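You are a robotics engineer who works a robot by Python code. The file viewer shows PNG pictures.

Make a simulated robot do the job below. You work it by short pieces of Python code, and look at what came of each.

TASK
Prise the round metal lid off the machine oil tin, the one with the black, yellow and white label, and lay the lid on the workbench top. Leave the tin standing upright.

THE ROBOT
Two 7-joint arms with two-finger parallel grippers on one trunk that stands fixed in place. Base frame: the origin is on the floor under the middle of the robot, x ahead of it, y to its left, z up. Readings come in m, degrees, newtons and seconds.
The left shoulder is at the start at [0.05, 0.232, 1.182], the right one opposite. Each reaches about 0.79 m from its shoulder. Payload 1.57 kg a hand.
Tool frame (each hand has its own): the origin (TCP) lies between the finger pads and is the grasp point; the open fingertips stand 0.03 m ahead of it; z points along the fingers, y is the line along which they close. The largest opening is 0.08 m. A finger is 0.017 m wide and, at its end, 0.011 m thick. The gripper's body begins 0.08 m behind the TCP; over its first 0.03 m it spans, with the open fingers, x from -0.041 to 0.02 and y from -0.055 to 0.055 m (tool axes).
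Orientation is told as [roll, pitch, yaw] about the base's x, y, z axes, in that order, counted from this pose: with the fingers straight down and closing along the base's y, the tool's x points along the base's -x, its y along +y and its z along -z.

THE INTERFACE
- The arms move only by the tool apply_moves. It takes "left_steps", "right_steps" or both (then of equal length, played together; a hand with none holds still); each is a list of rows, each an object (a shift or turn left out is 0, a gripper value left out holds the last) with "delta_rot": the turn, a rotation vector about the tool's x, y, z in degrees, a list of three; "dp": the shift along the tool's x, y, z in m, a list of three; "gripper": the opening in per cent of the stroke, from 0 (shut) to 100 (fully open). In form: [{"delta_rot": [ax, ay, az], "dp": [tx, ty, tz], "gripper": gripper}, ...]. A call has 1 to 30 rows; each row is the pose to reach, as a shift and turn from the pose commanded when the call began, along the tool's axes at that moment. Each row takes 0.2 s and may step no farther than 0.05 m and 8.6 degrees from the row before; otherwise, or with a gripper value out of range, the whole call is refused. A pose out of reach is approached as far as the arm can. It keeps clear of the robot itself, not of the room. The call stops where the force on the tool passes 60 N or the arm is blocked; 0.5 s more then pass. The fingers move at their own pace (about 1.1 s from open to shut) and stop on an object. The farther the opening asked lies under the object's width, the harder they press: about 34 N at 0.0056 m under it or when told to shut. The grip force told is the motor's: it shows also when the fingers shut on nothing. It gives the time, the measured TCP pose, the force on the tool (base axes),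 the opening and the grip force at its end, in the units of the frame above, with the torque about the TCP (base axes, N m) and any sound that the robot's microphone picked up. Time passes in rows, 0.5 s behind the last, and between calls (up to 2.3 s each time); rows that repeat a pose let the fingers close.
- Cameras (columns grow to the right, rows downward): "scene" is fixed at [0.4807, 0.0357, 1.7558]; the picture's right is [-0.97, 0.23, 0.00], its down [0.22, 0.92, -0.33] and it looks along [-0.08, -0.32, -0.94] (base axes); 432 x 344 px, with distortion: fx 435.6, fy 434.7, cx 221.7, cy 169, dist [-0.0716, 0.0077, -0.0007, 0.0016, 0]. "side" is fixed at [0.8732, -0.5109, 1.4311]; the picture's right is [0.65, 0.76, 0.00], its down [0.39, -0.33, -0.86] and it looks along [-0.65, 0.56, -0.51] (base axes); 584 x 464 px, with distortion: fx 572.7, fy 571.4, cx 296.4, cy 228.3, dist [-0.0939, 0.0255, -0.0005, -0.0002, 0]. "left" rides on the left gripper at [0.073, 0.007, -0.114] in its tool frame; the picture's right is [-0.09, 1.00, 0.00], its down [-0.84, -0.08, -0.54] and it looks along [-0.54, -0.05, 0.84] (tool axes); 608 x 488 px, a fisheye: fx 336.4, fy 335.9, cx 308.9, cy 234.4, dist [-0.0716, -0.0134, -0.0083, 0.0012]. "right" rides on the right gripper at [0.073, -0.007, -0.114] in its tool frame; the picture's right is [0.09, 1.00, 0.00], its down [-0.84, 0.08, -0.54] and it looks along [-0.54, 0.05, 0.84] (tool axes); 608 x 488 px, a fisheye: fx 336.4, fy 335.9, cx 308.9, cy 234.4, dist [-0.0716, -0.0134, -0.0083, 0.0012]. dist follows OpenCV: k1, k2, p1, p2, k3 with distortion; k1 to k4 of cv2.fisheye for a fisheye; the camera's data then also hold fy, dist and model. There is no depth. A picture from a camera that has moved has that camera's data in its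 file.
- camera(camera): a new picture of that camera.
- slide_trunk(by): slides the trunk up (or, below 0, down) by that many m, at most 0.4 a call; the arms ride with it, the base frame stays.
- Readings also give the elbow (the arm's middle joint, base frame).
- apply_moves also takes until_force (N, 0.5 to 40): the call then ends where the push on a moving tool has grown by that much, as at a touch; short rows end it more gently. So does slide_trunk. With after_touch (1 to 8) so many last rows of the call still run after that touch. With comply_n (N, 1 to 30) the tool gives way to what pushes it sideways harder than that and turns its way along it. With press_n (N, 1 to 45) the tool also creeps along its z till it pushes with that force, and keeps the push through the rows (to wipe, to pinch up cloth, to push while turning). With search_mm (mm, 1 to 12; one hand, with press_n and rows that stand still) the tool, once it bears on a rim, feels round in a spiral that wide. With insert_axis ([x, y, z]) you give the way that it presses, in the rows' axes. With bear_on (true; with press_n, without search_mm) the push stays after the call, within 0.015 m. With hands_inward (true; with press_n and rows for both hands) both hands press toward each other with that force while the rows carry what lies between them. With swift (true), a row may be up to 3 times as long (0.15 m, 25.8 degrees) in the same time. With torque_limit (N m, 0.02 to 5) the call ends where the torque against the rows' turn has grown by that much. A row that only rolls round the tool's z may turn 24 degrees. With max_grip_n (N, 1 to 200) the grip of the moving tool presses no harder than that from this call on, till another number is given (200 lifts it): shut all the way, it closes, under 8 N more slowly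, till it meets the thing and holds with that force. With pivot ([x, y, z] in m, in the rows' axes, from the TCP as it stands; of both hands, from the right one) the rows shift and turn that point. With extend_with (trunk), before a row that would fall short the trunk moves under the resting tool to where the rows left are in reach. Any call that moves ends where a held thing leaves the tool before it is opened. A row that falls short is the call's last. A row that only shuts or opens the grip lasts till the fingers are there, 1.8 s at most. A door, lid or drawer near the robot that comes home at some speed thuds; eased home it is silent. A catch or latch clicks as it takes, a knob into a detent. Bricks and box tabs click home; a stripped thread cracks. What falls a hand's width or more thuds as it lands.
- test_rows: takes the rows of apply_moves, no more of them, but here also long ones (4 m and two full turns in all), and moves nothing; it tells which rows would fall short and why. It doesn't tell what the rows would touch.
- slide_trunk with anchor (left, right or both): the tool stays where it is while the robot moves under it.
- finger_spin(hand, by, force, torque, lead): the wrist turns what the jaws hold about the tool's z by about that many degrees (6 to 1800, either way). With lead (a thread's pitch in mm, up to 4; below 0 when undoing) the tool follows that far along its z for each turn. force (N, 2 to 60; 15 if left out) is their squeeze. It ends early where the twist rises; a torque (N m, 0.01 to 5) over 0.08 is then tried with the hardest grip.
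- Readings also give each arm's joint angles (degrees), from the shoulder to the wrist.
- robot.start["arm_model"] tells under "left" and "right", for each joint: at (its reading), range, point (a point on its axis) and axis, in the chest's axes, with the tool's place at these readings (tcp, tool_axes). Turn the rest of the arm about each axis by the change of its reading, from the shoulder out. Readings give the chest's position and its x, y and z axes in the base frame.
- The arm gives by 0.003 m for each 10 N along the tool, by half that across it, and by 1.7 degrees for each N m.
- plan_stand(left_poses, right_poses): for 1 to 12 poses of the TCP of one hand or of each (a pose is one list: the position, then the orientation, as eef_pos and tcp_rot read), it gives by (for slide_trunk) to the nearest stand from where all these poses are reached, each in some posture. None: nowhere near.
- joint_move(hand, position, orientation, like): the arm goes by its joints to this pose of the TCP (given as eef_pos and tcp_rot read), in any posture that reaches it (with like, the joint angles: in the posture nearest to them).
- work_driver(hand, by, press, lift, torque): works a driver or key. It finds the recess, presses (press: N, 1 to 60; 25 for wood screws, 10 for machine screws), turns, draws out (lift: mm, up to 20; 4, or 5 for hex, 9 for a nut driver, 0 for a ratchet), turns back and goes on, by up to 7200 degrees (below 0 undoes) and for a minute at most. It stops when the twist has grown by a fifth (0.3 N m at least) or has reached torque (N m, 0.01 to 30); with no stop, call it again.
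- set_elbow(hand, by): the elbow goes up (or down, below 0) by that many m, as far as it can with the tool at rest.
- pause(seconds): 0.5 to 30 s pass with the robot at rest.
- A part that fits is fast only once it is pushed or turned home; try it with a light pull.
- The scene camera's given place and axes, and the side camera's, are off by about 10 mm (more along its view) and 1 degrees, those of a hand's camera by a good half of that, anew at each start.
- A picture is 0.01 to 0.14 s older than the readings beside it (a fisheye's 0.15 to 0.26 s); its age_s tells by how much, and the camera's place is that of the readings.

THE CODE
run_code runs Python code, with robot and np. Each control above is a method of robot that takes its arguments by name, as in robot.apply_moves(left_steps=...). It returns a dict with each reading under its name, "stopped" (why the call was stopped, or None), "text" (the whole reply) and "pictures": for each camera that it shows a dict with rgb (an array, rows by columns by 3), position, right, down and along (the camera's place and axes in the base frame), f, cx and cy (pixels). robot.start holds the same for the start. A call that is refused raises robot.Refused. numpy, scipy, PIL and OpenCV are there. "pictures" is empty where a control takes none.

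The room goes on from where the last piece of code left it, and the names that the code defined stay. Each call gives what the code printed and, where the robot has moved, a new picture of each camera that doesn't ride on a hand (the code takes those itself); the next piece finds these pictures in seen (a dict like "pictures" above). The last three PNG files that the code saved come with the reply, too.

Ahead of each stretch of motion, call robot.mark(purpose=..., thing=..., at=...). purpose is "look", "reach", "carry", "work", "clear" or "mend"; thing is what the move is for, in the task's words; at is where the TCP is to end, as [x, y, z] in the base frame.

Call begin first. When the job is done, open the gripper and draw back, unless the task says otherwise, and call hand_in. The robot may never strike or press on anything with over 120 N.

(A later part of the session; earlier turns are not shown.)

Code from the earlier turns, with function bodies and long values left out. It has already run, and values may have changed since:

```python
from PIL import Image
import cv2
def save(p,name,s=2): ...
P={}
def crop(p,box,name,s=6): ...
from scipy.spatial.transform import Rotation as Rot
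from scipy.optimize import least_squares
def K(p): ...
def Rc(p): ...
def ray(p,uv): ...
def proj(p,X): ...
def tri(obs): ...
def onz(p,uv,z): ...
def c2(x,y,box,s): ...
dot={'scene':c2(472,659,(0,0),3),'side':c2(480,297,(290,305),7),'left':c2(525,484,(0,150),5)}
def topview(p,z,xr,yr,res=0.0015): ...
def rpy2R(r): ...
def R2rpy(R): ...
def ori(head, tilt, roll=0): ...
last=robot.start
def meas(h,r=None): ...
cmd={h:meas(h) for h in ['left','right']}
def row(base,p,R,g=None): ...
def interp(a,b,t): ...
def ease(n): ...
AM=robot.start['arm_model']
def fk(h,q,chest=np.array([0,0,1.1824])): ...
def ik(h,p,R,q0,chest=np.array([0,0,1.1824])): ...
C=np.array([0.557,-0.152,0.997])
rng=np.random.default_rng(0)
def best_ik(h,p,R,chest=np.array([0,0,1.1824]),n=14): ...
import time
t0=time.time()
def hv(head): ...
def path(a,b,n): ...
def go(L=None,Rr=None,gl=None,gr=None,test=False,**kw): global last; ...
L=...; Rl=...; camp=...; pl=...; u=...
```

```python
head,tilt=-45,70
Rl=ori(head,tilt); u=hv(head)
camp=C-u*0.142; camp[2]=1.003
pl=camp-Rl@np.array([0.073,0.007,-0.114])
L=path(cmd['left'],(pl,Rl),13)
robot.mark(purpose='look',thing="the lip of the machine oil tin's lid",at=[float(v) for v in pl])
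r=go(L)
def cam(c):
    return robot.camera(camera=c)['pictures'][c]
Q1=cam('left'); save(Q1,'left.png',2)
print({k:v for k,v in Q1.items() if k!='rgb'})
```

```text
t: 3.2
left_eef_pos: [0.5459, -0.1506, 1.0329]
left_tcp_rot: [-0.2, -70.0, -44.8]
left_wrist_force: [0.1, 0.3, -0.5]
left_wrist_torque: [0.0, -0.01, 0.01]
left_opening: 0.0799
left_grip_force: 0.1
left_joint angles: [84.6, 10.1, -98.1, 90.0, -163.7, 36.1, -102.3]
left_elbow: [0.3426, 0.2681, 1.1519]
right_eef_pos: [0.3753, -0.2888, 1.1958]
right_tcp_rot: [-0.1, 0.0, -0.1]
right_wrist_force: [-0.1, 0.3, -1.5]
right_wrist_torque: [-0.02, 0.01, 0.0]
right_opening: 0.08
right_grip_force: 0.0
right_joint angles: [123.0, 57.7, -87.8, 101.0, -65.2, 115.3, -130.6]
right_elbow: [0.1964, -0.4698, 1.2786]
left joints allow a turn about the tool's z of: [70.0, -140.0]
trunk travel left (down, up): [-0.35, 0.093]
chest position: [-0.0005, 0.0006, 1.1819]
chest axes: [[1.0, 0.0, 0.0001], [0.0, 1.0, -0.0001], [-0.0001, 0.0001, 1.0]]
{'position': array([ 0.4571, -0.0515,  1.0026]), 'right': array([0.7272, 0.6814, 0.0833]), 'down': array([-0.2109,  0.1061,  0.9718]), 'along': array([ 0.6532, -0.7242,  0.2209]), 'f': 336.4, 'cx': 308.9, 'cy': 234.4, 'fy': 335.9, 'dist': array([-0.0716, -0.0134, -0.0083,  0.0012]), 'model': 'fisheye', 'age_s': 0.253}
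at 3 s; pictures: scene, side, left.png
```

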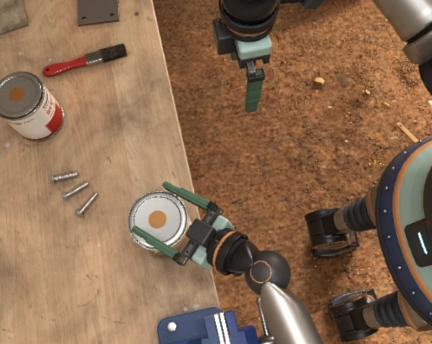

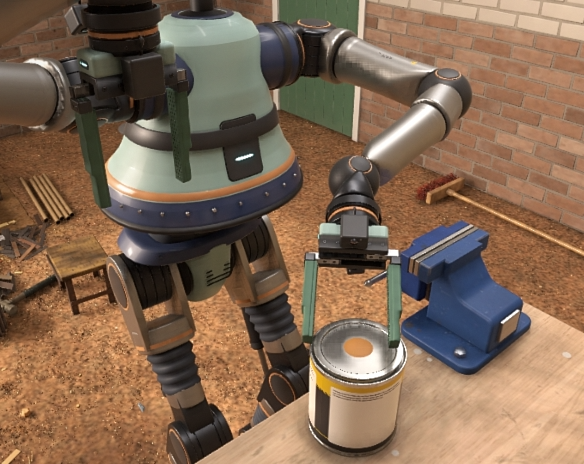

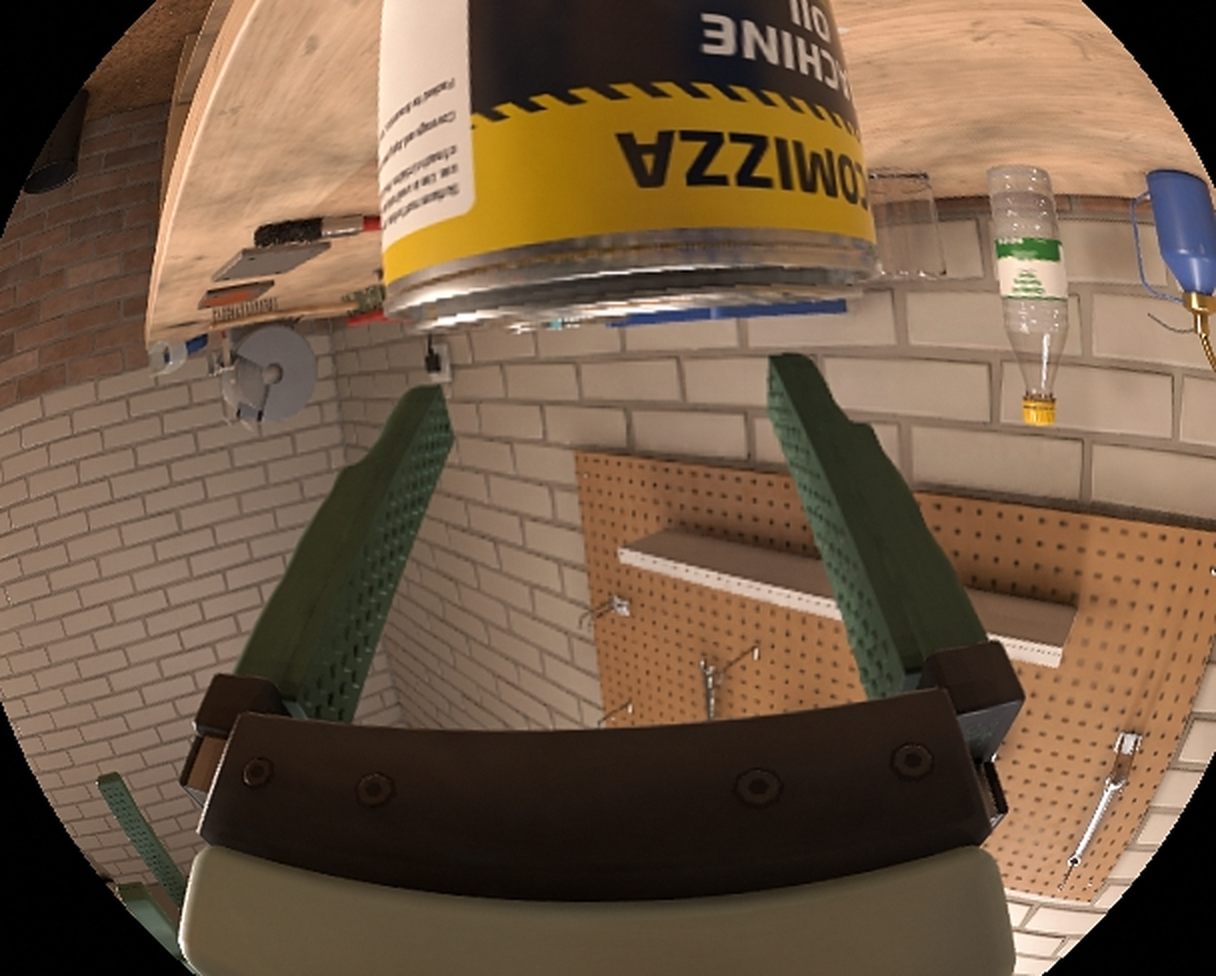

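```python
def sideview(p,ctr,u,w=0.065,h=(-0.03,0.015),res=0.0001):
    # image on the vertical plane through ctr, normal u
    v=np.array([u[1],-u[0],0])
    a=np.arange(-w,w,res); b=np.arange(h[1],h[0],-res)
    B,A=np.meshgrid(b,a,indexing='ij')
    W=ctr+A.ravel()[:,None]*v+B.ravel()[:,None]*np.array([0,0,1.])
    uv=proj(p,W).reshape(A.shape+(2,)).astype(np.float32)
    return cv2.remap(p['rgb'],uv[...,0],uv[...,1],cv2.INTER_CUBIC)
def avg(c,n=6):
    ps=[cam(c) for _ in range(n)]; p=dict(ps[0]); p['rgb']=np.mean([q['rgb'] for q in ps],0).round().astype(np.uint8); return p
Q1=avg('left')
Image.fromarray(sideview(Q1,C,hv(-45))).save('a.png')
S1=cam('side'); T1=cam('scene')
crop(S1,(290,200,430,400),'b.png',6)
crop(T1,(110,160,250,290),'c.png',7)
```

```text
at 3 s; pictures: a.png, b.png, c.png
```

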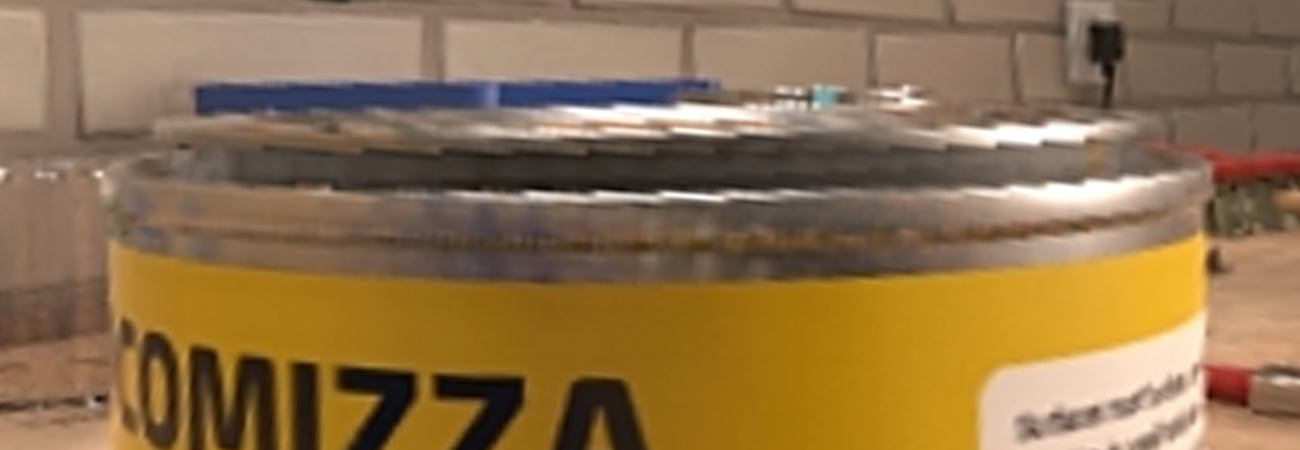

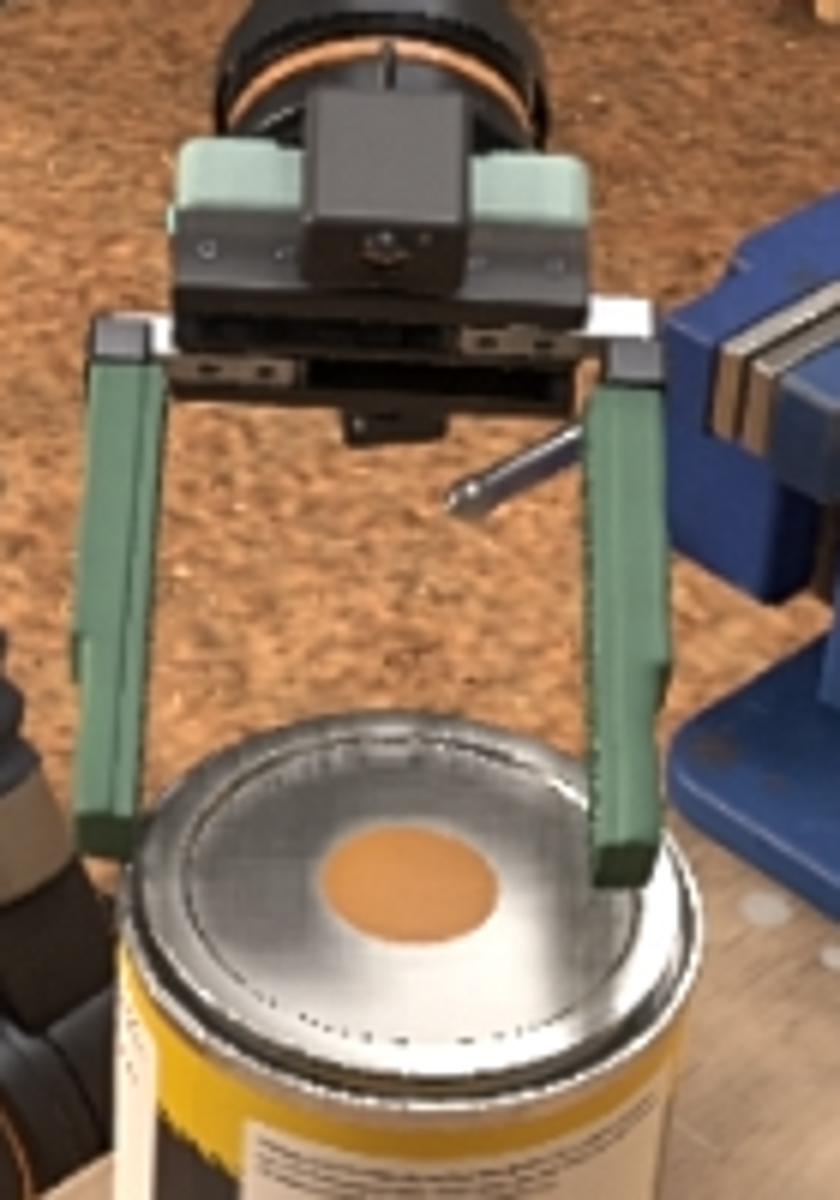

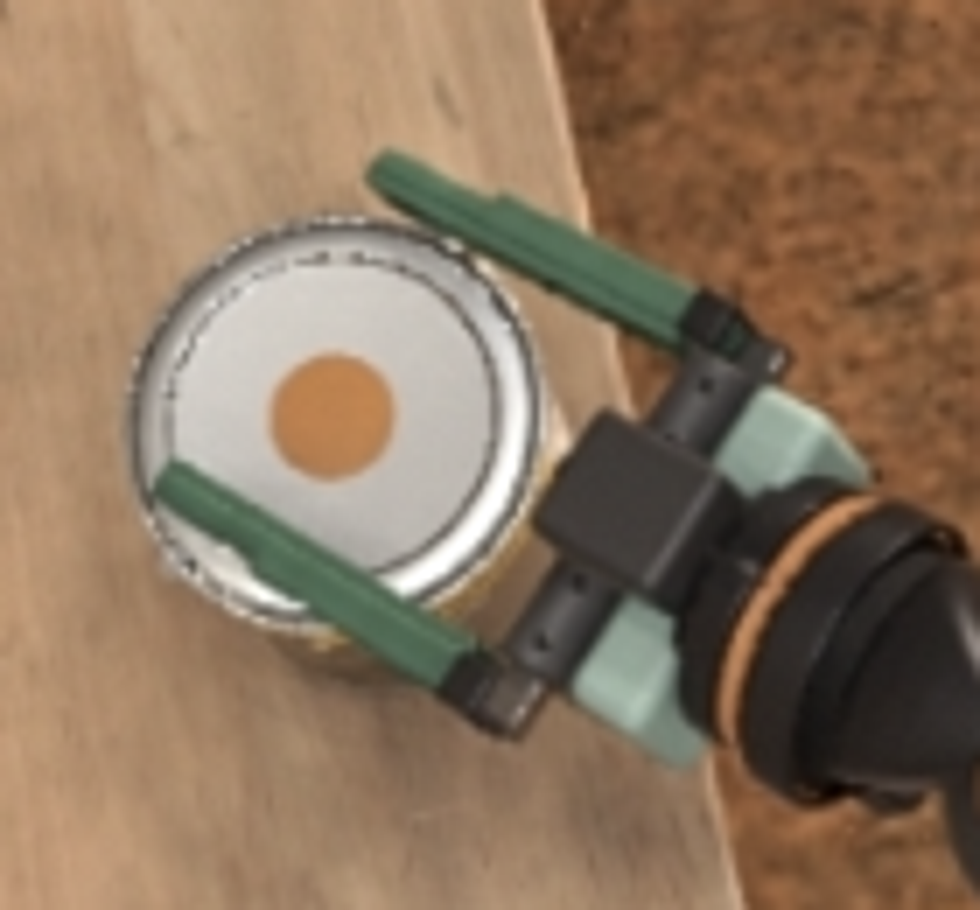

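```python
from PIL import ImageDraw
RC0=avg('right'); S1=avg('side'); T1=avg('scene')
pose1={h:meas(h) for h in ['left','right']}
def tipcorners(pose,op=0.08,z=0.03):
    p,R=pose
    return {(sx,sy,o):p+R@np.array([sx*0.0085,sy*(op/2+o*0.011),z]) for sx in(1,-1) for sy in(1,-1) for o in(0,1)}
def zoom(p,ctr,half,s,pts=None,lines=None):
    box=(int(ctr[0]-half),int(ctr[1]-half),int(ctr[0]+half),int(ctr[1]+half))
    im=Image.fromarray(p['rgb']).crop(box).resize((2*half*s,2*half*s),Image.BICUBIC); d=ImageDraw.Draw(im)
    f=lambda uv:((uv[0]-box[0]+.5)*s-.5,(uv[1]-box[1]+.5)*s-.5)
    if pts is not None:
        for uv in proj(p,pts):
            x,y=f(uv); d.ellipse((x-2,y-2,x+2,y+2),fill=(255,0,255))
    for ln in lines or []:
        d.line([f(uv) for uv in proj(p,ln)],fill=(0,255,255),width=1)
    d.text((3,3),str(box[:2])+' x%d'%s,fill=(255,255,0))
    return im
def sheet(ims,name,cols=2):
    w=max(i.width for i in ims);h=max(i.height for i in ims);rows=(len(ims)+cols-1)//cols
    S=Image.new('RGB',(w*cols,h*rows))
    for k,i in enumerate(ims): S.paste(i,((k%cols)*w,(k//cols)*h))
    S.save(name)
def fingerlines(pose,op=0.08):
    p,R=pose;out=[]
    for sy in(1,-1):
        out.append([p+R@np.array([x,sy*(op/2+o),0.03]) for x,o in[(.0085,0),(.0085,.011),(-.0085,.011),(-.0085,0),(.0085,0)]])
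        for x in(.0085,-.0085): out.append([p+R@np.array([x,sy*op/2,z]) for z in np.linspace(0.03,-0.07,8)])
    return out
sheet([zoom(Q1,(208,210),30,10,lines=fingerlines(pose1['left'])),zoom(Q1,(400,198),30,10,lines=fingerlines(pose1['left'])),
       zoom(RC0,(198,200),30,10,lines=fingerlines(pose1['right'])),zoom(RC0,(390,212),30,10,lines=fingerlines(pose1['right']))],'a.png')
sheet([zoom(S1,(308,335),20,15,lines=fingerlines(pose1['left'])),zoom(S1,(394,340),20,15,lines=fingerlines(pose1['left'])),
       zoom(S1,(103,198),20,15,lines=fingerlines(pose1['right'])),zoom(S1,(183,172),20,15,lines=fingerlines(pose1['right']))],'b.png')
sheet([zoom(T1,(168,187),20,15,lines=fingerlines(pose1['left'])),zoom(T1,(138,231),20,15,lines=fingerlines(pose1['left'])),
       zoom(T1,(252,104),20,15,lines=fingerlines(pose1['right'])),zoom(P['side'],(445,150),30,10,lines=fingerlines(meas('left',robot.start)))],'c.png')
```

```text
at 3 s; pictures: a.png, b.png, c.png
```

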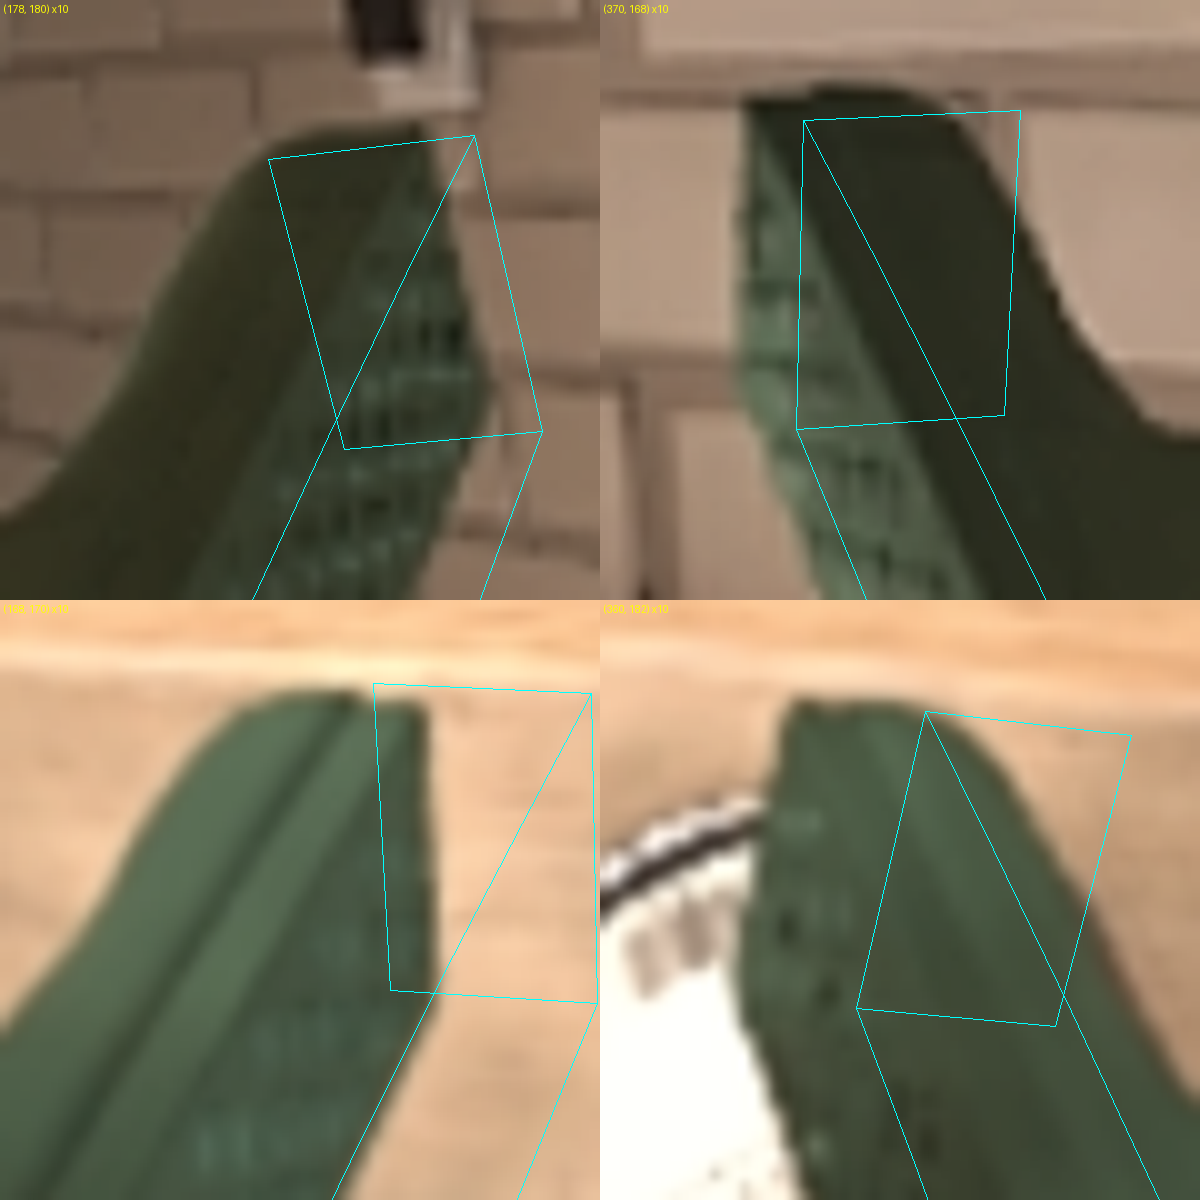

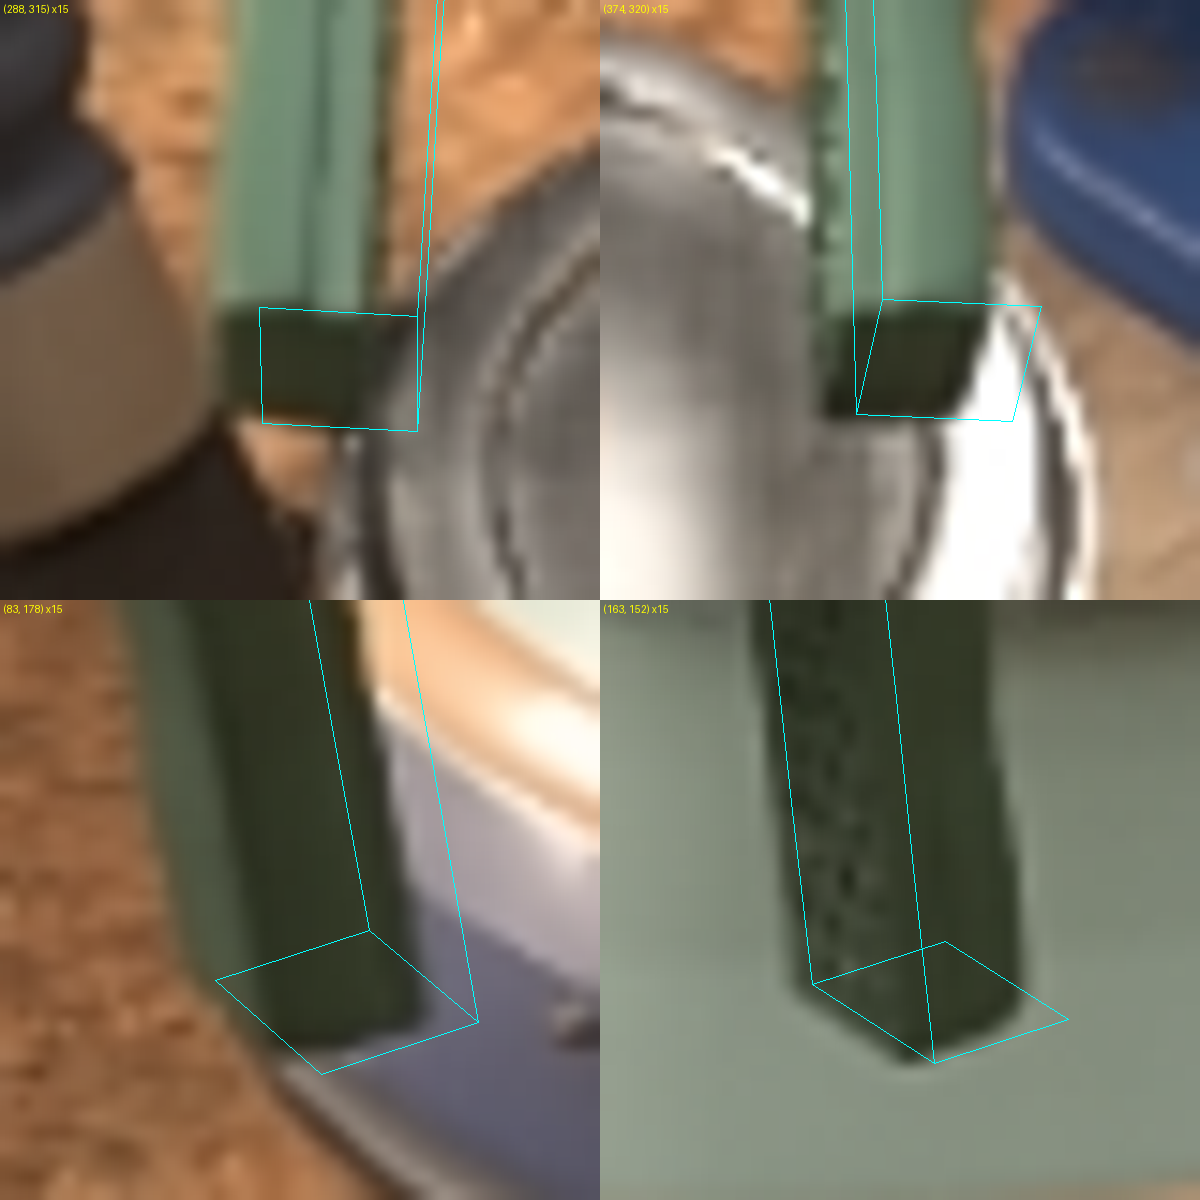

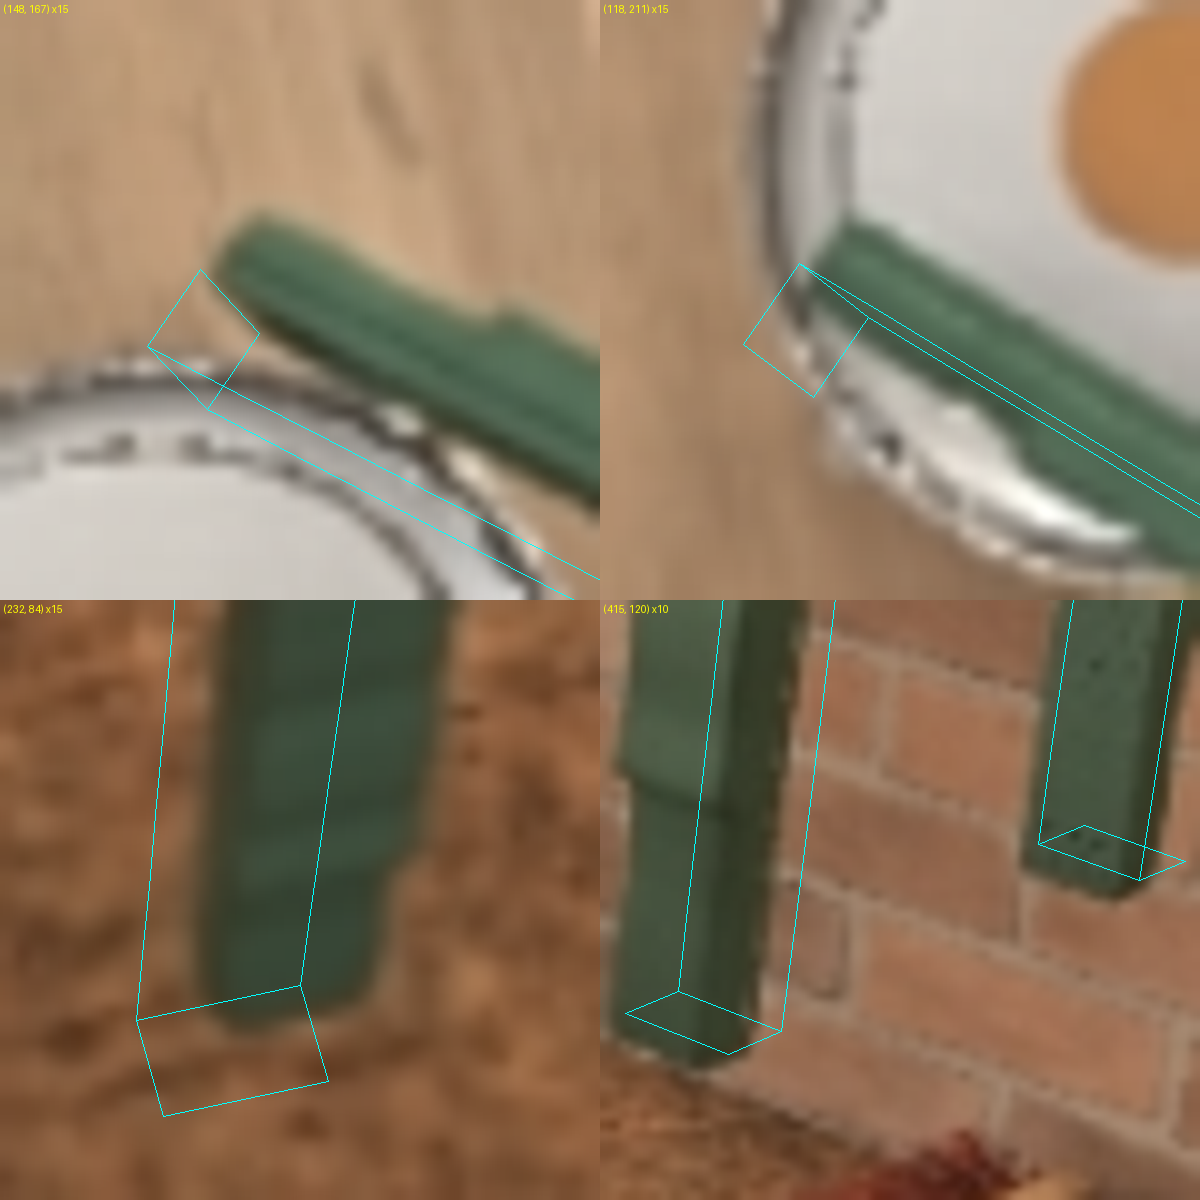

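```python
pose0={h:meas(h,robot.start) for h in ['left','right']}
def adj(p,o):
    q=dict(p);R=Rc(p);q['position']=p['position']+R@o[:3];R2=R@Rot.from_rotvec(o[3:]).as_matrix()
    q['right'],q['down'],q['along']=R2.T;return q
def orange(p,uv,h=30):
    x0,y0=int(uv[0]-h),int(uv[1]-h);im=p['rgb'][y0:y0+2*h,x0:x0+2*h].astype(float)
    s=(im[...,0]-im[...,2])/(im.sum(2)+1);m=(s>0.6*s[h,h]+0.02).astype(np.uint8)
    n,l=cv2.connectedComponents(m);ys,xs=np.nonzero(l==l[h,h]);return (xs.mean()+x0,ys.mean()+y0),len(xs)
print([(orange(P[c],dot[c]),dot[c]) for c in dot])
W=lambda pose,v:pose[0]+pose[1]@np.array(v)
hw=0.0078
fo=[] # (cam name, pic, world point, uv, sigma)
for cn,pic,ps,lst in [('left',Q1,pose1['left'],[((1,-1),c2(420,122,(178,180),10)),((-1,-1),c2(492,392,(178,180),10)),((1,1),c2(142,97,(370,168),10)),((-1,1),c2(133,385,(370,168),10))]),
                      ('right',RC0,pose1['right'],[((1,-1),c2(428,103,(168,170),10)),((-1,-1),c2(440,400,(168,170),10)),((1,1),c2(190,97,(360,182),10)),((-1,1),c2(132,385,(360,182),10))])]:
    for (sx,sy),uv in lst: fo.append((cn,pic,W(ps,[sx*hw,sy*0.04,0.03]),uv,0.8))
fo+=[('side',S1,W(pose1['left'],[0,-0.045,0.03]),c2(297,365,(288,315),15),0.6),('side',S1,W(pose1['left'],[0,0.045,0.03]),c2(305,368,(374,320),15),0.6),
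 ('side',S1,W(pose1['right'],[-hw,-0.04,0.03]),c2(420,425,(83,178),15),1),('side',S1,W(pose1['right'],[hw,0.04,0.03]),c2(195,392,(163,152),15),1),('side',S1,W(pose1['right'],[-hw,0.04,0.03]),c2(312,467,(163,152),15),1),
 ('side',S1,W(pose0['left'],[hw,0.04,0.03]),c2(422,268,(415,120),10),1),('side',S1,W(pose0['left'],[-hw,0.04,0.03]),c2(518,302,(415,120),10),1),('side',S1,W(pose0['left'],[-hw,-0.04,0.03]),c2(155,448,(415,120),10),1),
 ('scene',T1,W(pose1['left'],[-0.0085,-0.045,0.03]),c2(235,243,(148,167),15),0.6),('scene',T1,W(pose1['left'],[-0.0085,0.045,0.03]),c2(228,249,(118,211),15),0.6),
 ('scene',T1,W(pose1['right'],[0,0.05,0.03]),c2(298,420,(232,84),15),1)]
screws={'left':[(257,772),(374,790),(757,787),(912,761)],'right':[(229,765),(368,801),(778,823),(919,804)]}
feats=[[(c,P[c],orange(P[c],dot[c])[0]) for c in dot],
 [('scene',P['scene'],c2(160,537,(0,0),3)),('left',P['left'],c2(570,793,(0,150),5)),('right',P['right'],c2(543,648,(0,0),2))],
 [('scene',P['scene'],c2(516,979,(0,0),3)),('left',P['left'],c2(521,416,(0,0),2)),('right',P['right'],c2(955,511,(0,0),2)),('side',P['side'],(460,352))],
 [('scene',P['scene'],c2(47,283,(0,0),3)),('left',P['left'],c2(278,968,(0,150),5))],
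 [('scene',P['scene'],c2(335,44,(0,0),3)),('right',P['right'],c2(374,387,(0,150),5))],
 [('scene',P['scene'],c2(252,53,(0,0),3)),('right',P['right'],c2(405,533,(0,150),5))],
 [('scene',P['scene'],c2(778,900,(0,0),3)),('left',P['left'],c2(450,166,(0,0),2)),('right',P['right'],c2(1023,346,(0,0),2)),('side',P['side'],(367,283))],
 [('scene',P['scene'],c2(589,919,(0,0),3)),('right',P['right'],c2(943,444,(0,0),2)),('side',P['side'],c2(893,323,(290,305),7))],
 [('scene',P['scene'],c2(409,42,(0,0),3)),('right',P['right'],c2(361,238,(0,150),5))],
]
X0=[tri([(p,uv) for c,p,uv in f])[0] for f in feats]
# silhouette points of the rim (Q1 rectified picture -> pixels)
def rect2uv(x,y):
    u=hv(-45);v=np.array([u[1],-u[0],0]);return proj(Q1,C+v*(-0.065+x*1e-4)+np.array([0,0,0.015-y*1e-4]))[0]
sil=[('left',Q1,rect2uv(104,195)),('left',Q1,rect2uv(1213,185)),('side',P['side'],c2(137,335,(290,305),7)),('side',P['side'],c2(821,350,(290,305),7)),
     ('scene',P['scene'],c2(386,665,(0,0),3)),('scene',P['scene'],c2(568,660,(0,0),3))]
names=['scene','side','left','right']
def linedist(p,uv,c):
    d=ray(p,uv);n=np.cross(d,[0,0,1]);n/=np.linalg.norm(n);return abs((c-p['position'])@n)
def res(x):
    o={c:x[6*i:6*i+6] for i,c in enumerate(names)};sc=x[24:28];rr=x[28];X=x[29:].reshape(-1,3);r=[]
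    for c in names:
        sp,sr=(0.008,np.radians(0.8)) if c in('scene','side') else (0.004,np.radians(0.5))
        r+=list(o[c][:3]/sp)+list(o[c][3:]/sr)
    for c,p,Xw,uv,s in fo: r+=list((proj(adj(p,o[c]),Xw)[0]-uv)/s)
    for c,p in(('left',Q1),('right',RC0)):
        for yy,uv in zip([-sc[0],-sc[1],sc[1],sc[0]],screws[c]): r+=list((proj(adj(p,o[c]),W(pose1[c],[sc[2],yy,sc[3]]))[0]-c2(*uv,(0,0),2))/1.0)
    r.append((sc[2]-0.02)/0.003)
    for k,(f,Xi) in enumerate(zip(feats,X)):
        for c,p,uv in f: r+=list((proj(adj(p,o[c]),Xi)[0]-uv)/(0.4 if k==0 else 0.9))
    for c,p,uv in sil[:4]: r.append((linedist(adj(p,o[c]),uv,X[0])-rr)/(0.0003 if c=='left' else 0.0006))
    return np.array(r)
x0=np.r_[np.zeros(24),0.035,0.02,0.02,-0.088,0.053,np.ravel(X0)]
s=least_squares(res,x0,loss='soft_l1',x_scale=0.01)
OFF={c:s.x[6*i:6*i+6] for i,c in enumerate(names)}
for c in names: print(c,np.round(OFF[c][:3]*1000,1),np.round(np.degrees(OFF[c][3:]),2))
print(np.round(s.x[24:29],4));print(np.round(s.x[29:].reshape(-1,3),4));print(np.round(s.fun[24:],1))
cov=np.linalg.inv(s.jac.T@s.jac);print(np.sqrt(np.diag(cov))[28:32])
```

```text
[(((np.float64(157.0), np.float64(219.0)), 215), (157.0, 219.33333333333334)), (((np.float64(358.06341463414634), np.float64(347.12439024390244)), 410), (358.1428571428571, 347.0)), (((np.float64(104.32915360501568), np.float64(246.28526645768025)), 319), (104.6, 246.4))]
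scene [-2.9 -9.3  8.5] [-1.37 -0.29  0.37]
side [ 0.8  1.1 -2.1] [ 0.14  0.16 -0.26]
left [ 6.   1.2 -1.5] [-0.14 -1.07  0.24]
right [5.5 0.5 2. ] [0.04 0.57 0.51]
[ 0.0371  0.0203  0.0132 -0.0838  0.053 ]
[[ 0.5604 -0.1513  0.9995]
 [ 0.7678 -0.3112  0.8957]
 [ 0.5844  0.0305  0.8999]
 [ 0.786  -0.4615  1.0011]
 [ 0.5854 -0.6848  0.8962]
 [ 0.651  -0.6918  0.8975]
 [ 0.4175  0.0219  0.9261]
 [ 0.5323  0.006   0.8802]
 [ 0.5281 -0.6781  0.8889]]
[ 1.3  0.6  0.6  0.2 -0.9  0.1  0.4 -0.4  0.8  0.2  1.  -1.1 -0.5  0.6
 -0.4 -0.5  0.8  0.8 -1.2 -0.1  2.  -0.9 -0.2 -0.3 -0.5 -0.4 -0.3 -0.6
 -0.6 -0.6 -0.1 -0.4 -1.4  0.3 -0.  -0.5  0.6 -0.5  0.3 -1.  -0.2 -0.8
 -0.1  0.4  0.2  0.5 -0.4  0.6  0.  -0.  -0.  -0.2 -0.2  0.1 -2.3  0.4
  0.3 -0.1  0.7 -1.7  0.3 -0.3 -0.5  0.1 -0.4  0.4  0.1 -0.1 -0.1 -0.1
 -0.3 -0.2  0.1  0.3 -0.1  0.2 -0.2  0.4  0.1  0.   0.3 -0.3  0.   0.
  0.5 -0.5  0.1 -0.8 -0.2 -0.4 -0.2  1.2 -0.6  0.8  0.4  0.7  0.2 -0.2
  0.6 -0.1  0.2  0.   0.1 -0.1  0.  -0.5 -0.2  1.1  0.8]
[0.00038511 0.00056031 0.00058092 0.00093386]
at 3 s; pictures: none, as the robot has not moved
```

```python
def A(p,c): return adj(p,OFF[c])
C=s.x[29:32].copy(); print(C)
q=A(Q1,'left'); print(q['position'],np.linalg.norm((q['position']-C)[:2]))
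u=hv(-45)
def nearz(uv,r):
    d=ray(q,uv);o=q['position'];a=d[:2]@d[:2];b=d[:2]@(o-C)[:2];c=(o-C)[:2]@(o-C)[:2]-r*r
    t=(-b-np.sqrt(b*b-a*c))/a;return (o+t*d)[2]
for nm,y,r_ in [('flange top',112,0.048),('flange bottom',156,0.049),('rim top',192,0.0515),('chime bottom',247,0.0525),('label top',282,0.052)]:
    print(nm,round(nearz(rect2uv(650,y),r_),4))
for nm,a,b in [('flange',(152,130),(1170,122)),('plug',(195,165),(1120,155)),('rim',(104,195),(1213,185)),('body',(112,330),(1206,300))]:
    print(nm,[round(linedist(q,rect2uv(*k),C),4) for k in(a,b)])
def circ(r,z,c=None,a0=0,a1=360):
    c=C if c is None else c
    a=np.radians(np.linspace(a0,a1,90));return np.c_[c[0]+r*np.cos(a),c[1]+r*np.sin(a),np.full(90,z)]
# unrolled near side
a=np.radians(np.linspace(70,200,1300));zz=np.arange(1.006,0.980,-0.00005)
Z,Aa=np.meshgrid(zz,a,indexing='ij')
Wp=np.c_[C[0]+0.0505*np.cos(Aa.ravel()),C[1]+0.0505*np.sin(Aa.ravel()),Z.ravel()]
uv=proj(q,Wp).reshape(Z.shape+(2,)).astype(np.float32)
im=cv2.remap(Q1['rgb'],uv[...,0],uv[...,1],cv2.INTER_CUBIC).copy()
for z in np.arange(0.982,1.006,0.002):
    y=int((1.006-z)/0.00005);cv2.line(im,(620,y),(680,y),(0,255,255),1);cv2.putText(im,'%.3f'%z,(685,y+4),0,0.4,(0,255,255))
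Image.fromarray(im).save('a.png')
ln=[circ(0.049,0.9985),circ(0.053,0.993),circ(0.053,0.881)]
sheet([zoom(A(P['side'],'side'),(358,385),75,5,lines=ln),zoom(A(P['scene'],'scene'),(160,224),38,10,lines=ln)],'b.png')
sheet([zoom(A(P['left'],'left'),(122,225),65,6,lines=ln),zoom(A(RC0,'right'),(375,255),65,6,lines=ln)],'c.png')
```

```text
[ 0.56035913 -0.151341    0.99948943]
[ 0.46021878 -0.04621147  1.00397645] 0.14519059699721917
flange top 1.0046
flange bottom 1.0016
rim top 0.9993
chime bottom 0.9958
label top 0.9935
flange [np.float64(0.0506), np.float64(0.0464)]
plug [np.float64(0.0469), np.float64(0.0421)]
rim [np.float64(0.0546), np.float64(0.05)]
body [np.float64(0.054), np.float64(0.0493)]
at 3 s; pictures: a.png, b.png, c.png
```

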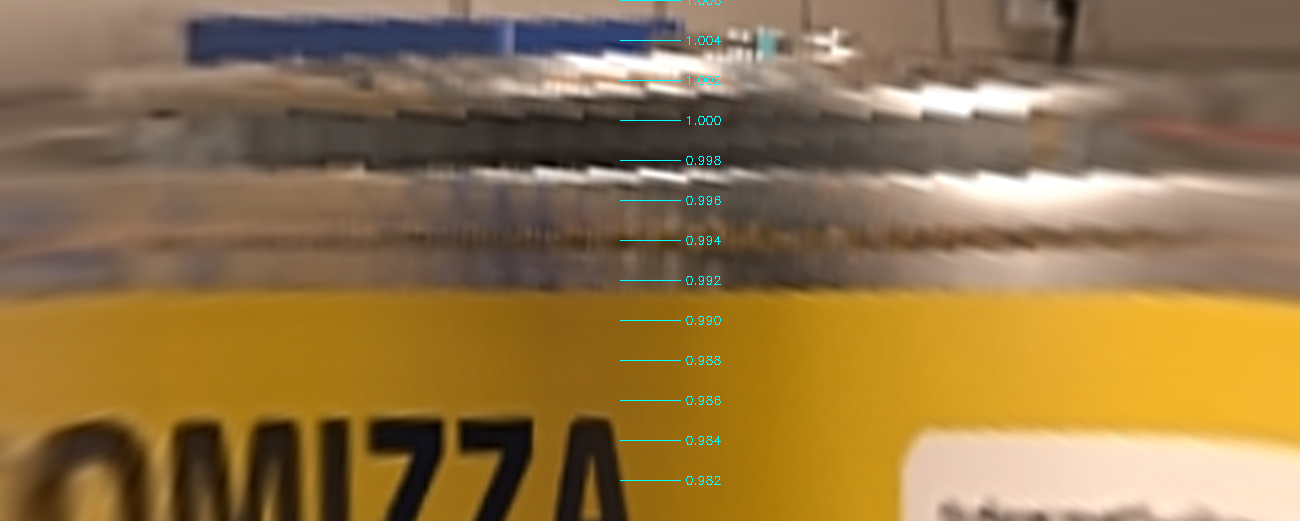

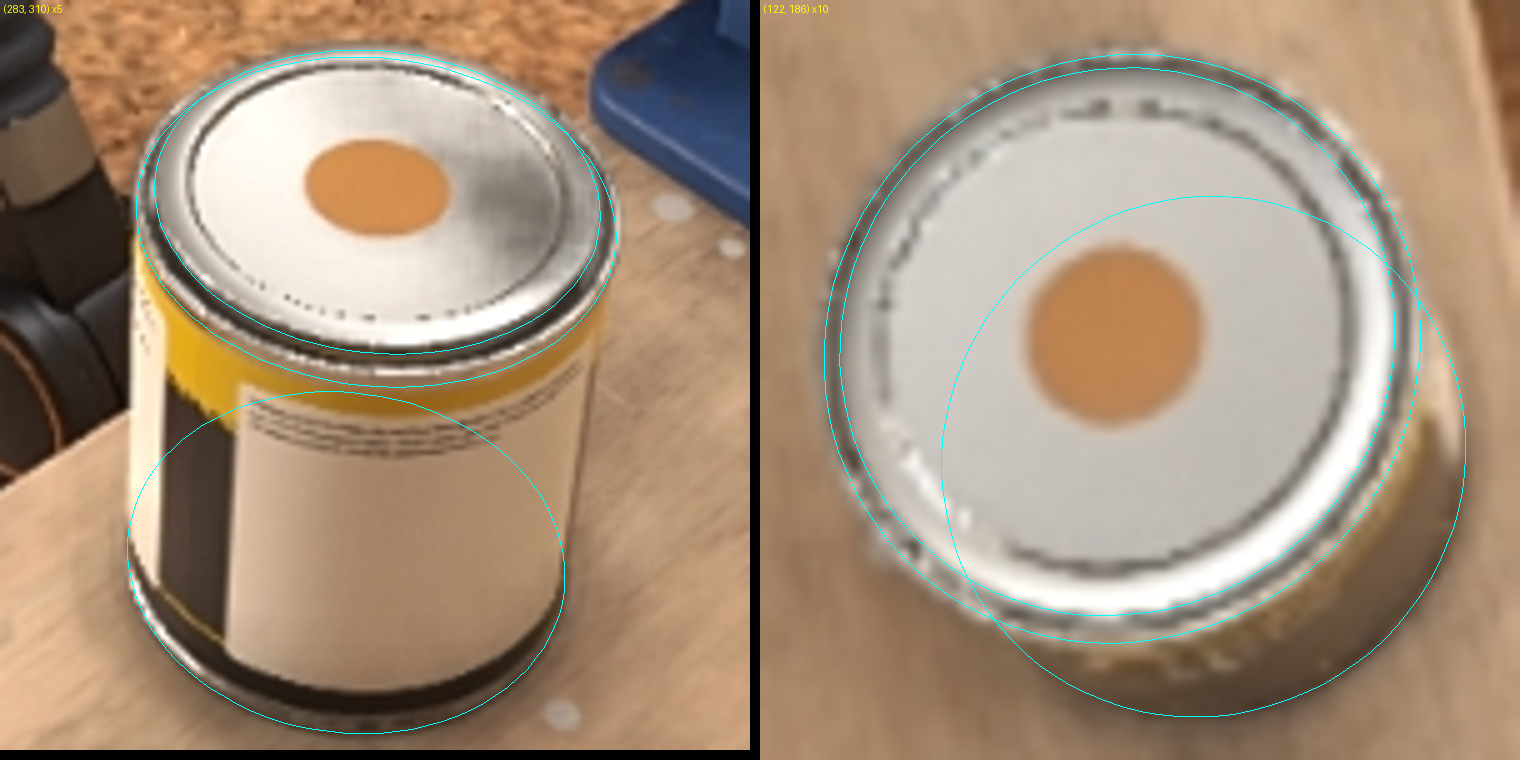

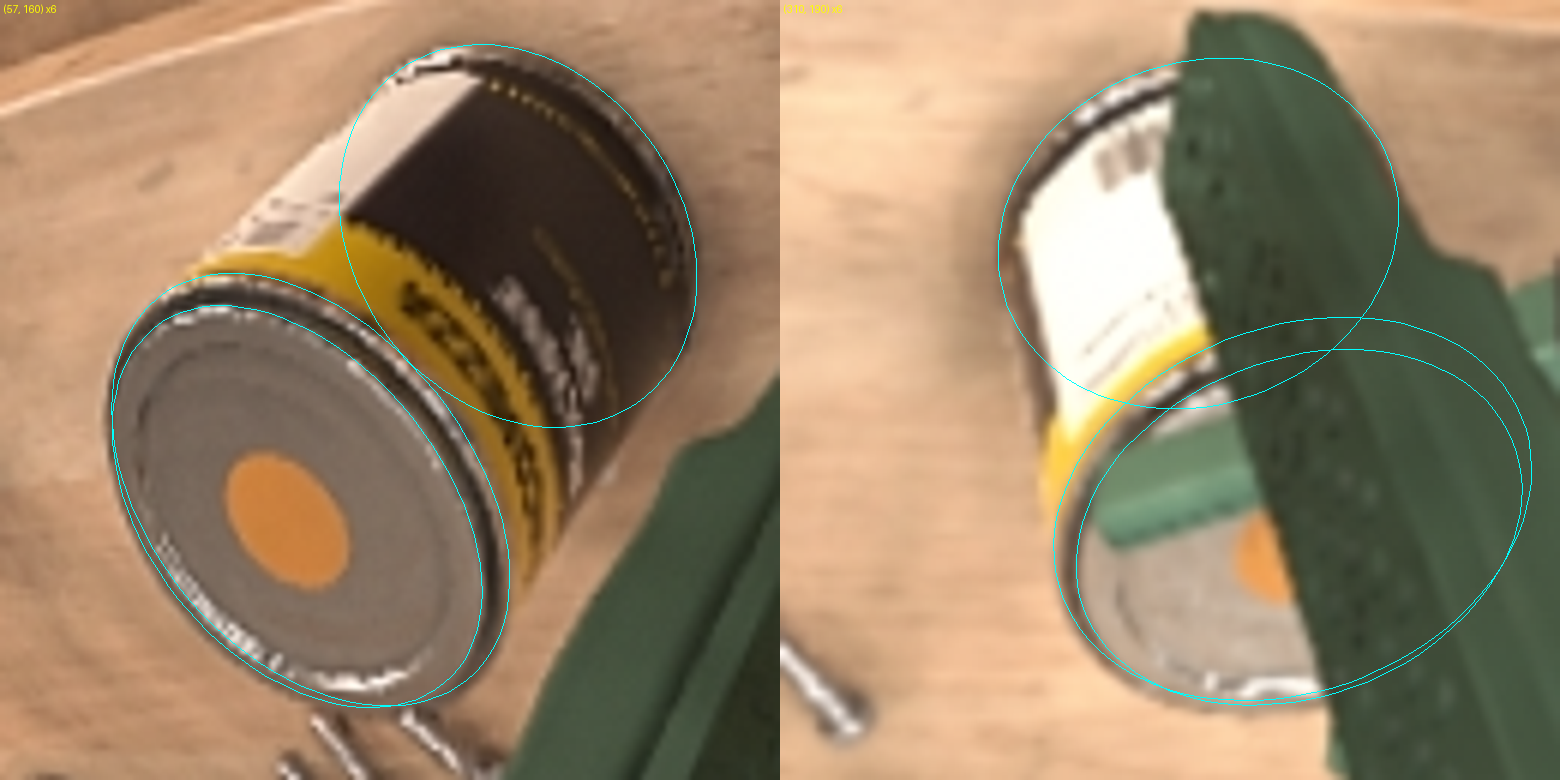

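```python
RF,RR,ZR=0.0493,0.0532,0.9977
Z=np.array([0,0,1.])
def Lpose(c,az,tilt,s_,z):
    # left: the line of the two leading inner fingertip corners lies s_ from centre c toward az, at height z
    R=ori(az-180,tilt); k=np.array([c[0],c[1],0])+hv(az)*s_+Z*z
    return k-R@np.array([-0.0085,0,0.03]),R
def Rpose(c,az,lean,r_,z,op=0.08):
    # right: the tip edge of the outer (-y) pad lies r_ from c toward az, at height z
    R=rpy2R([lean,0,az-270]); k=np.array([c[0],c[1],0])+hv(az)*r_+Z*z
    return k-R@np.array([0,-op/2,0.03]),R
pr=Rpose(C,275,18,0.051,1.012); pl=Lpose(C,135,22,0.031,1.012)
print(pr[0],pr[1][:,2],pl[0],pl[1][:,2])
print(go(path(cmd['left'],pl,10),path(cmd['right'],pr,10),test=True))
def two(c,yaw,tl,z): return Lpose(c,135+yaw,tl,0.028,z),Rpose(c,275+yaw,18,0.048,z)
for c,yaw,tl in [((0.548,-0.295),15,35),((0.548,-0.31),8,35),((0.548,-0.29),15,40),((0.548,-0.285),22,35)]:
    a=two(C,0,22,1.0);b=two(C,0,22,1.04);m=two(c,yaw,tl,1.04);e=two(c,yaw,tl,0.89)
    print(c,yaw,tl,go([pl,a[0],b[0],m[0],e[0]],[pr,a[1],b[1],m[1],e[1]],test=True))
    print([np.round(ik(h,*e[i],np.array(AM[h]['at']))[0]) for i,h in enumerate(['left','right'])])
```

```text
[ 0.56229645 -0.17348466  1.05289238] [-0.02693261  0.30784109 -0.95105652] [ 0.52491947 -0.11590133  1.03663136] [ 0.26488686 -0.26488686 -0.92718385]
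every row is in reach
(0.548, -0.295) 15 35 left hand would fall short: row 4, 5 (row 4: joint 2 at its end (1 is at the shoulder); short by 0.042 m and 5.0 degrees; no clear posture reaches the last pose from here; it does with the tool turned by [-13.0, -5.0, -6.0] degrees about the base axes; with extend_with the robot looks for a place from which the rows are in reach)
right hand would fall short: row 4, 5 (row 4: joint 7 at its end (1 is at the shoulder); short by 0.055 m and 6.0 degrees; another posture of the arm reaches the last pose; with extend_with the robot looks for a place from which the rows are in reach)
[array([  72.,  -23.,  -90.,   52., -135.,   56., -126.]), array([  76.,   44.,  -73.,   65.,  -90.,   88., -172.])]
(0.548, -0.31) 8 35 left hand would fall short: row 4, 5 (row 4: joint 2 at its end (1 is at the shoulder); short by 0.047 m and 5.0 degrees; no clear posture reaches the last pose from here; it does with the tool turned by [-18.0, -24.0, 0.0] degrees about the base axes; with extend_with the robot looks for a place from which the rows are in reach)
right hand would fall short: row 4, 5 (row 4: joint 7 at its end (1 is at the shoulder); short by 0.04 m and 2.0 degrees; another posture of the arm reaches the last pose; with extend_with the robot looks for a place from which the rows are in reach)
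[array([  73.,  -23.,  -90.,   50., -131.,   52., -135.]), array([  74.,   45.,  -70.,   62.,  -90.,   89., -172.])]
(0.548, -0.29) 15 40 left hand would fall short: row 4, 5 (row 4: joint 2 at its end (1 is at the shoulder); short by 0.02 m and 3.0 degrees; no clear posture reaches the last pose from here; it does with the tool turned by [-7.0, -13.0, 0.0] degrees about the base axes; with extend_with the robot looks for a place from which the rows are in reach)
right hand would fall short: row 4, 5 (row 4: joint 7 at its end (1 is at the shoulder); short by 0.053 m and 6.0 degrees; another posture of the arm reaches the last pose; with extend_with the robot looks for a place from which the rows are in reach)
[array([  70.,  -23.,  -90.,   53., -142.,   56., -123.]), array([  76.,   44.,  -73.,   65.,  -90.,   88., -172.])]
(0.548, -0.285) 22 35 left hand would fall short: row 4, 5 (row 4: joint 2 at its end (1 is at the shoulder); short by 0.044 m and 8.0 degrees; no clear posture reaches the last pose from here; it does with the tool turned by [-12.0, -6.0, -6.0] degrees about the base axes; with extend_with the robot looks for a place from which the rows are in reach)
right hand would fall short: row 4, 5 (row 4: joint 7 at its end (1 is at the shoulder); short by 0.064 m and 11.0 degrees; another posture of the arm reaches the last pose; with extend_with the robot looks for a place from which the rows are in reach)
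[array([  72.,  -23.,  -90.,   53., -138.,   60., -118.]), array([  78.,   44.,  -77.,   68.,  -90.,   87., -172.])]
at 3 s; pictures: scene, side
```

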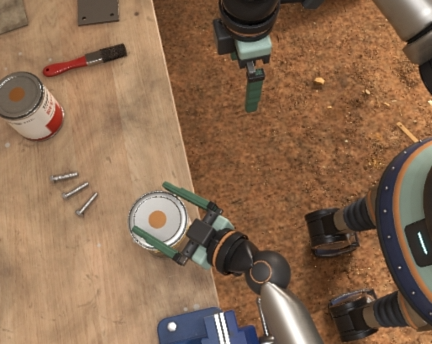

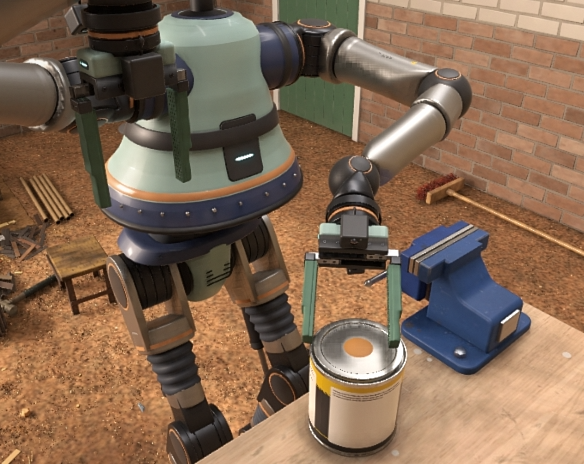

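```python
def Rpose(c,az,lean,r_,z,op=0.08):
    # right, turned half round: the tip edge of the outer (+y) pad lies r_ from c toward az, at height z
    R=rpy2R([lean,0,az-270])@Rot.from_euler('z',180,degrees=True).as_matrix(); k=np.array([c[0],c[1],0])+hv(az)*r_+Z*z
    return k-R@np.array([0,op/2,0.03]),R
pr=Rpose(C,275,18,0.051,1.012); pl=Lpose(C,135,24,0.031,1.012)
# half-way pose that makes the wrist turn the right way (toward the middle of joint 7)
midr=((cmd['right'][0]+pr[0])/2+Z*0.02,rpy2R([9,0,-88]))
print(go([interp(cmd['left'],pl,.5),pl],[midr,pr],test=True))
for uv in [(505,230),(560,490),(620,760)]: print('edge',onz(A(P['scene'],'scene'),c2(*uv,(0,0),3),0.882))
def two(c,yaw,tl,z): return Lpose(c,135+yaw,tl,0.028,z),Rpose(c,275+yaw,18,0.048,z)
for c,yaw,tl in [((0.546,-0.30),0,45),((0.546,-0.30),3,50),((0.546,-0.29),6,45),((0.546,-0.29),6,50),((0.546,-0.28),14,50),((0.546,-0.31),0,50)]:
    a=two(C,0,24,1.0);b=two(C,0,24,1.04);m=two(c,yaw,tl,1.04);e=two(c,yaw,tl,0.89)
    print(c,yaw,tl,go([interp(cmd['left'],pl,.5),pl,a[0],b[0],m[0],e[0]],[midr,pr,a[1],b[1],m[1],e[1]],test=True)[:400])
    print([np.round(ik(h,*e[i],q0)[0]) for i,(h,q0) in enumerate([('left',np.array([72,-15,-90,52,-135,56,-126.])),('right',np.array([76,44,-73,65,-90,88,0.]))])])
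```

```text
every row is in reach
edge [ 0.48657491 -0.49572336  0.882     ]
edge [ 0.48961538 -0.28248475  0.882     ]
edge [ 0.49106605 -0.08873157  0.882     ]
(0.546, -0.3) 0 45 every row is in reach
[array([  71.,  -21.,  -92.,   51., -135.,   45., -138.]), array([ 75.,  44., -71.,  57., -86.,  89.,   7.])]
(0.546, -0.3) 3 50 every row is in reach
[array([  70.,  -19.,  -94.,   56., -147.,   44., -125.]), array([ 75.,  43., -71.,  55., -86.,  90.,   3.])]
(0.546, -0.29) 6 45 every row is in reach
[array([  71.,  -21.,  -93.,   54., -141.,   50., -128.]), array([ 76.,  41., -72.,  54., -86.,  91.,   1.])]
(0.546, -0.29) 6 50 every row is in reach
[array([  69.,  -19.,  -94.,   58., -150.,   48., -121.]), array([ 76.,  41., -72.,  54., -86.,  91.,   1.])]
(0.546, -0.28) 14 50 every row is in reach
[array([  69.,  -21.,  -95.,   58., -154.,   55., -111.]), array([ 77.,  37., -72.,  50., -86.,  93.,  -7.])]
(0.546, -0.31) 0 50 every row is in reach
[array([  70.,  -21.,  -94.,   52., -143.,   41., -131.]), array([ 75.,  44., -71.,  56., -86.,  89.,   5.])]
at 3 s; pictures: scene, side
```

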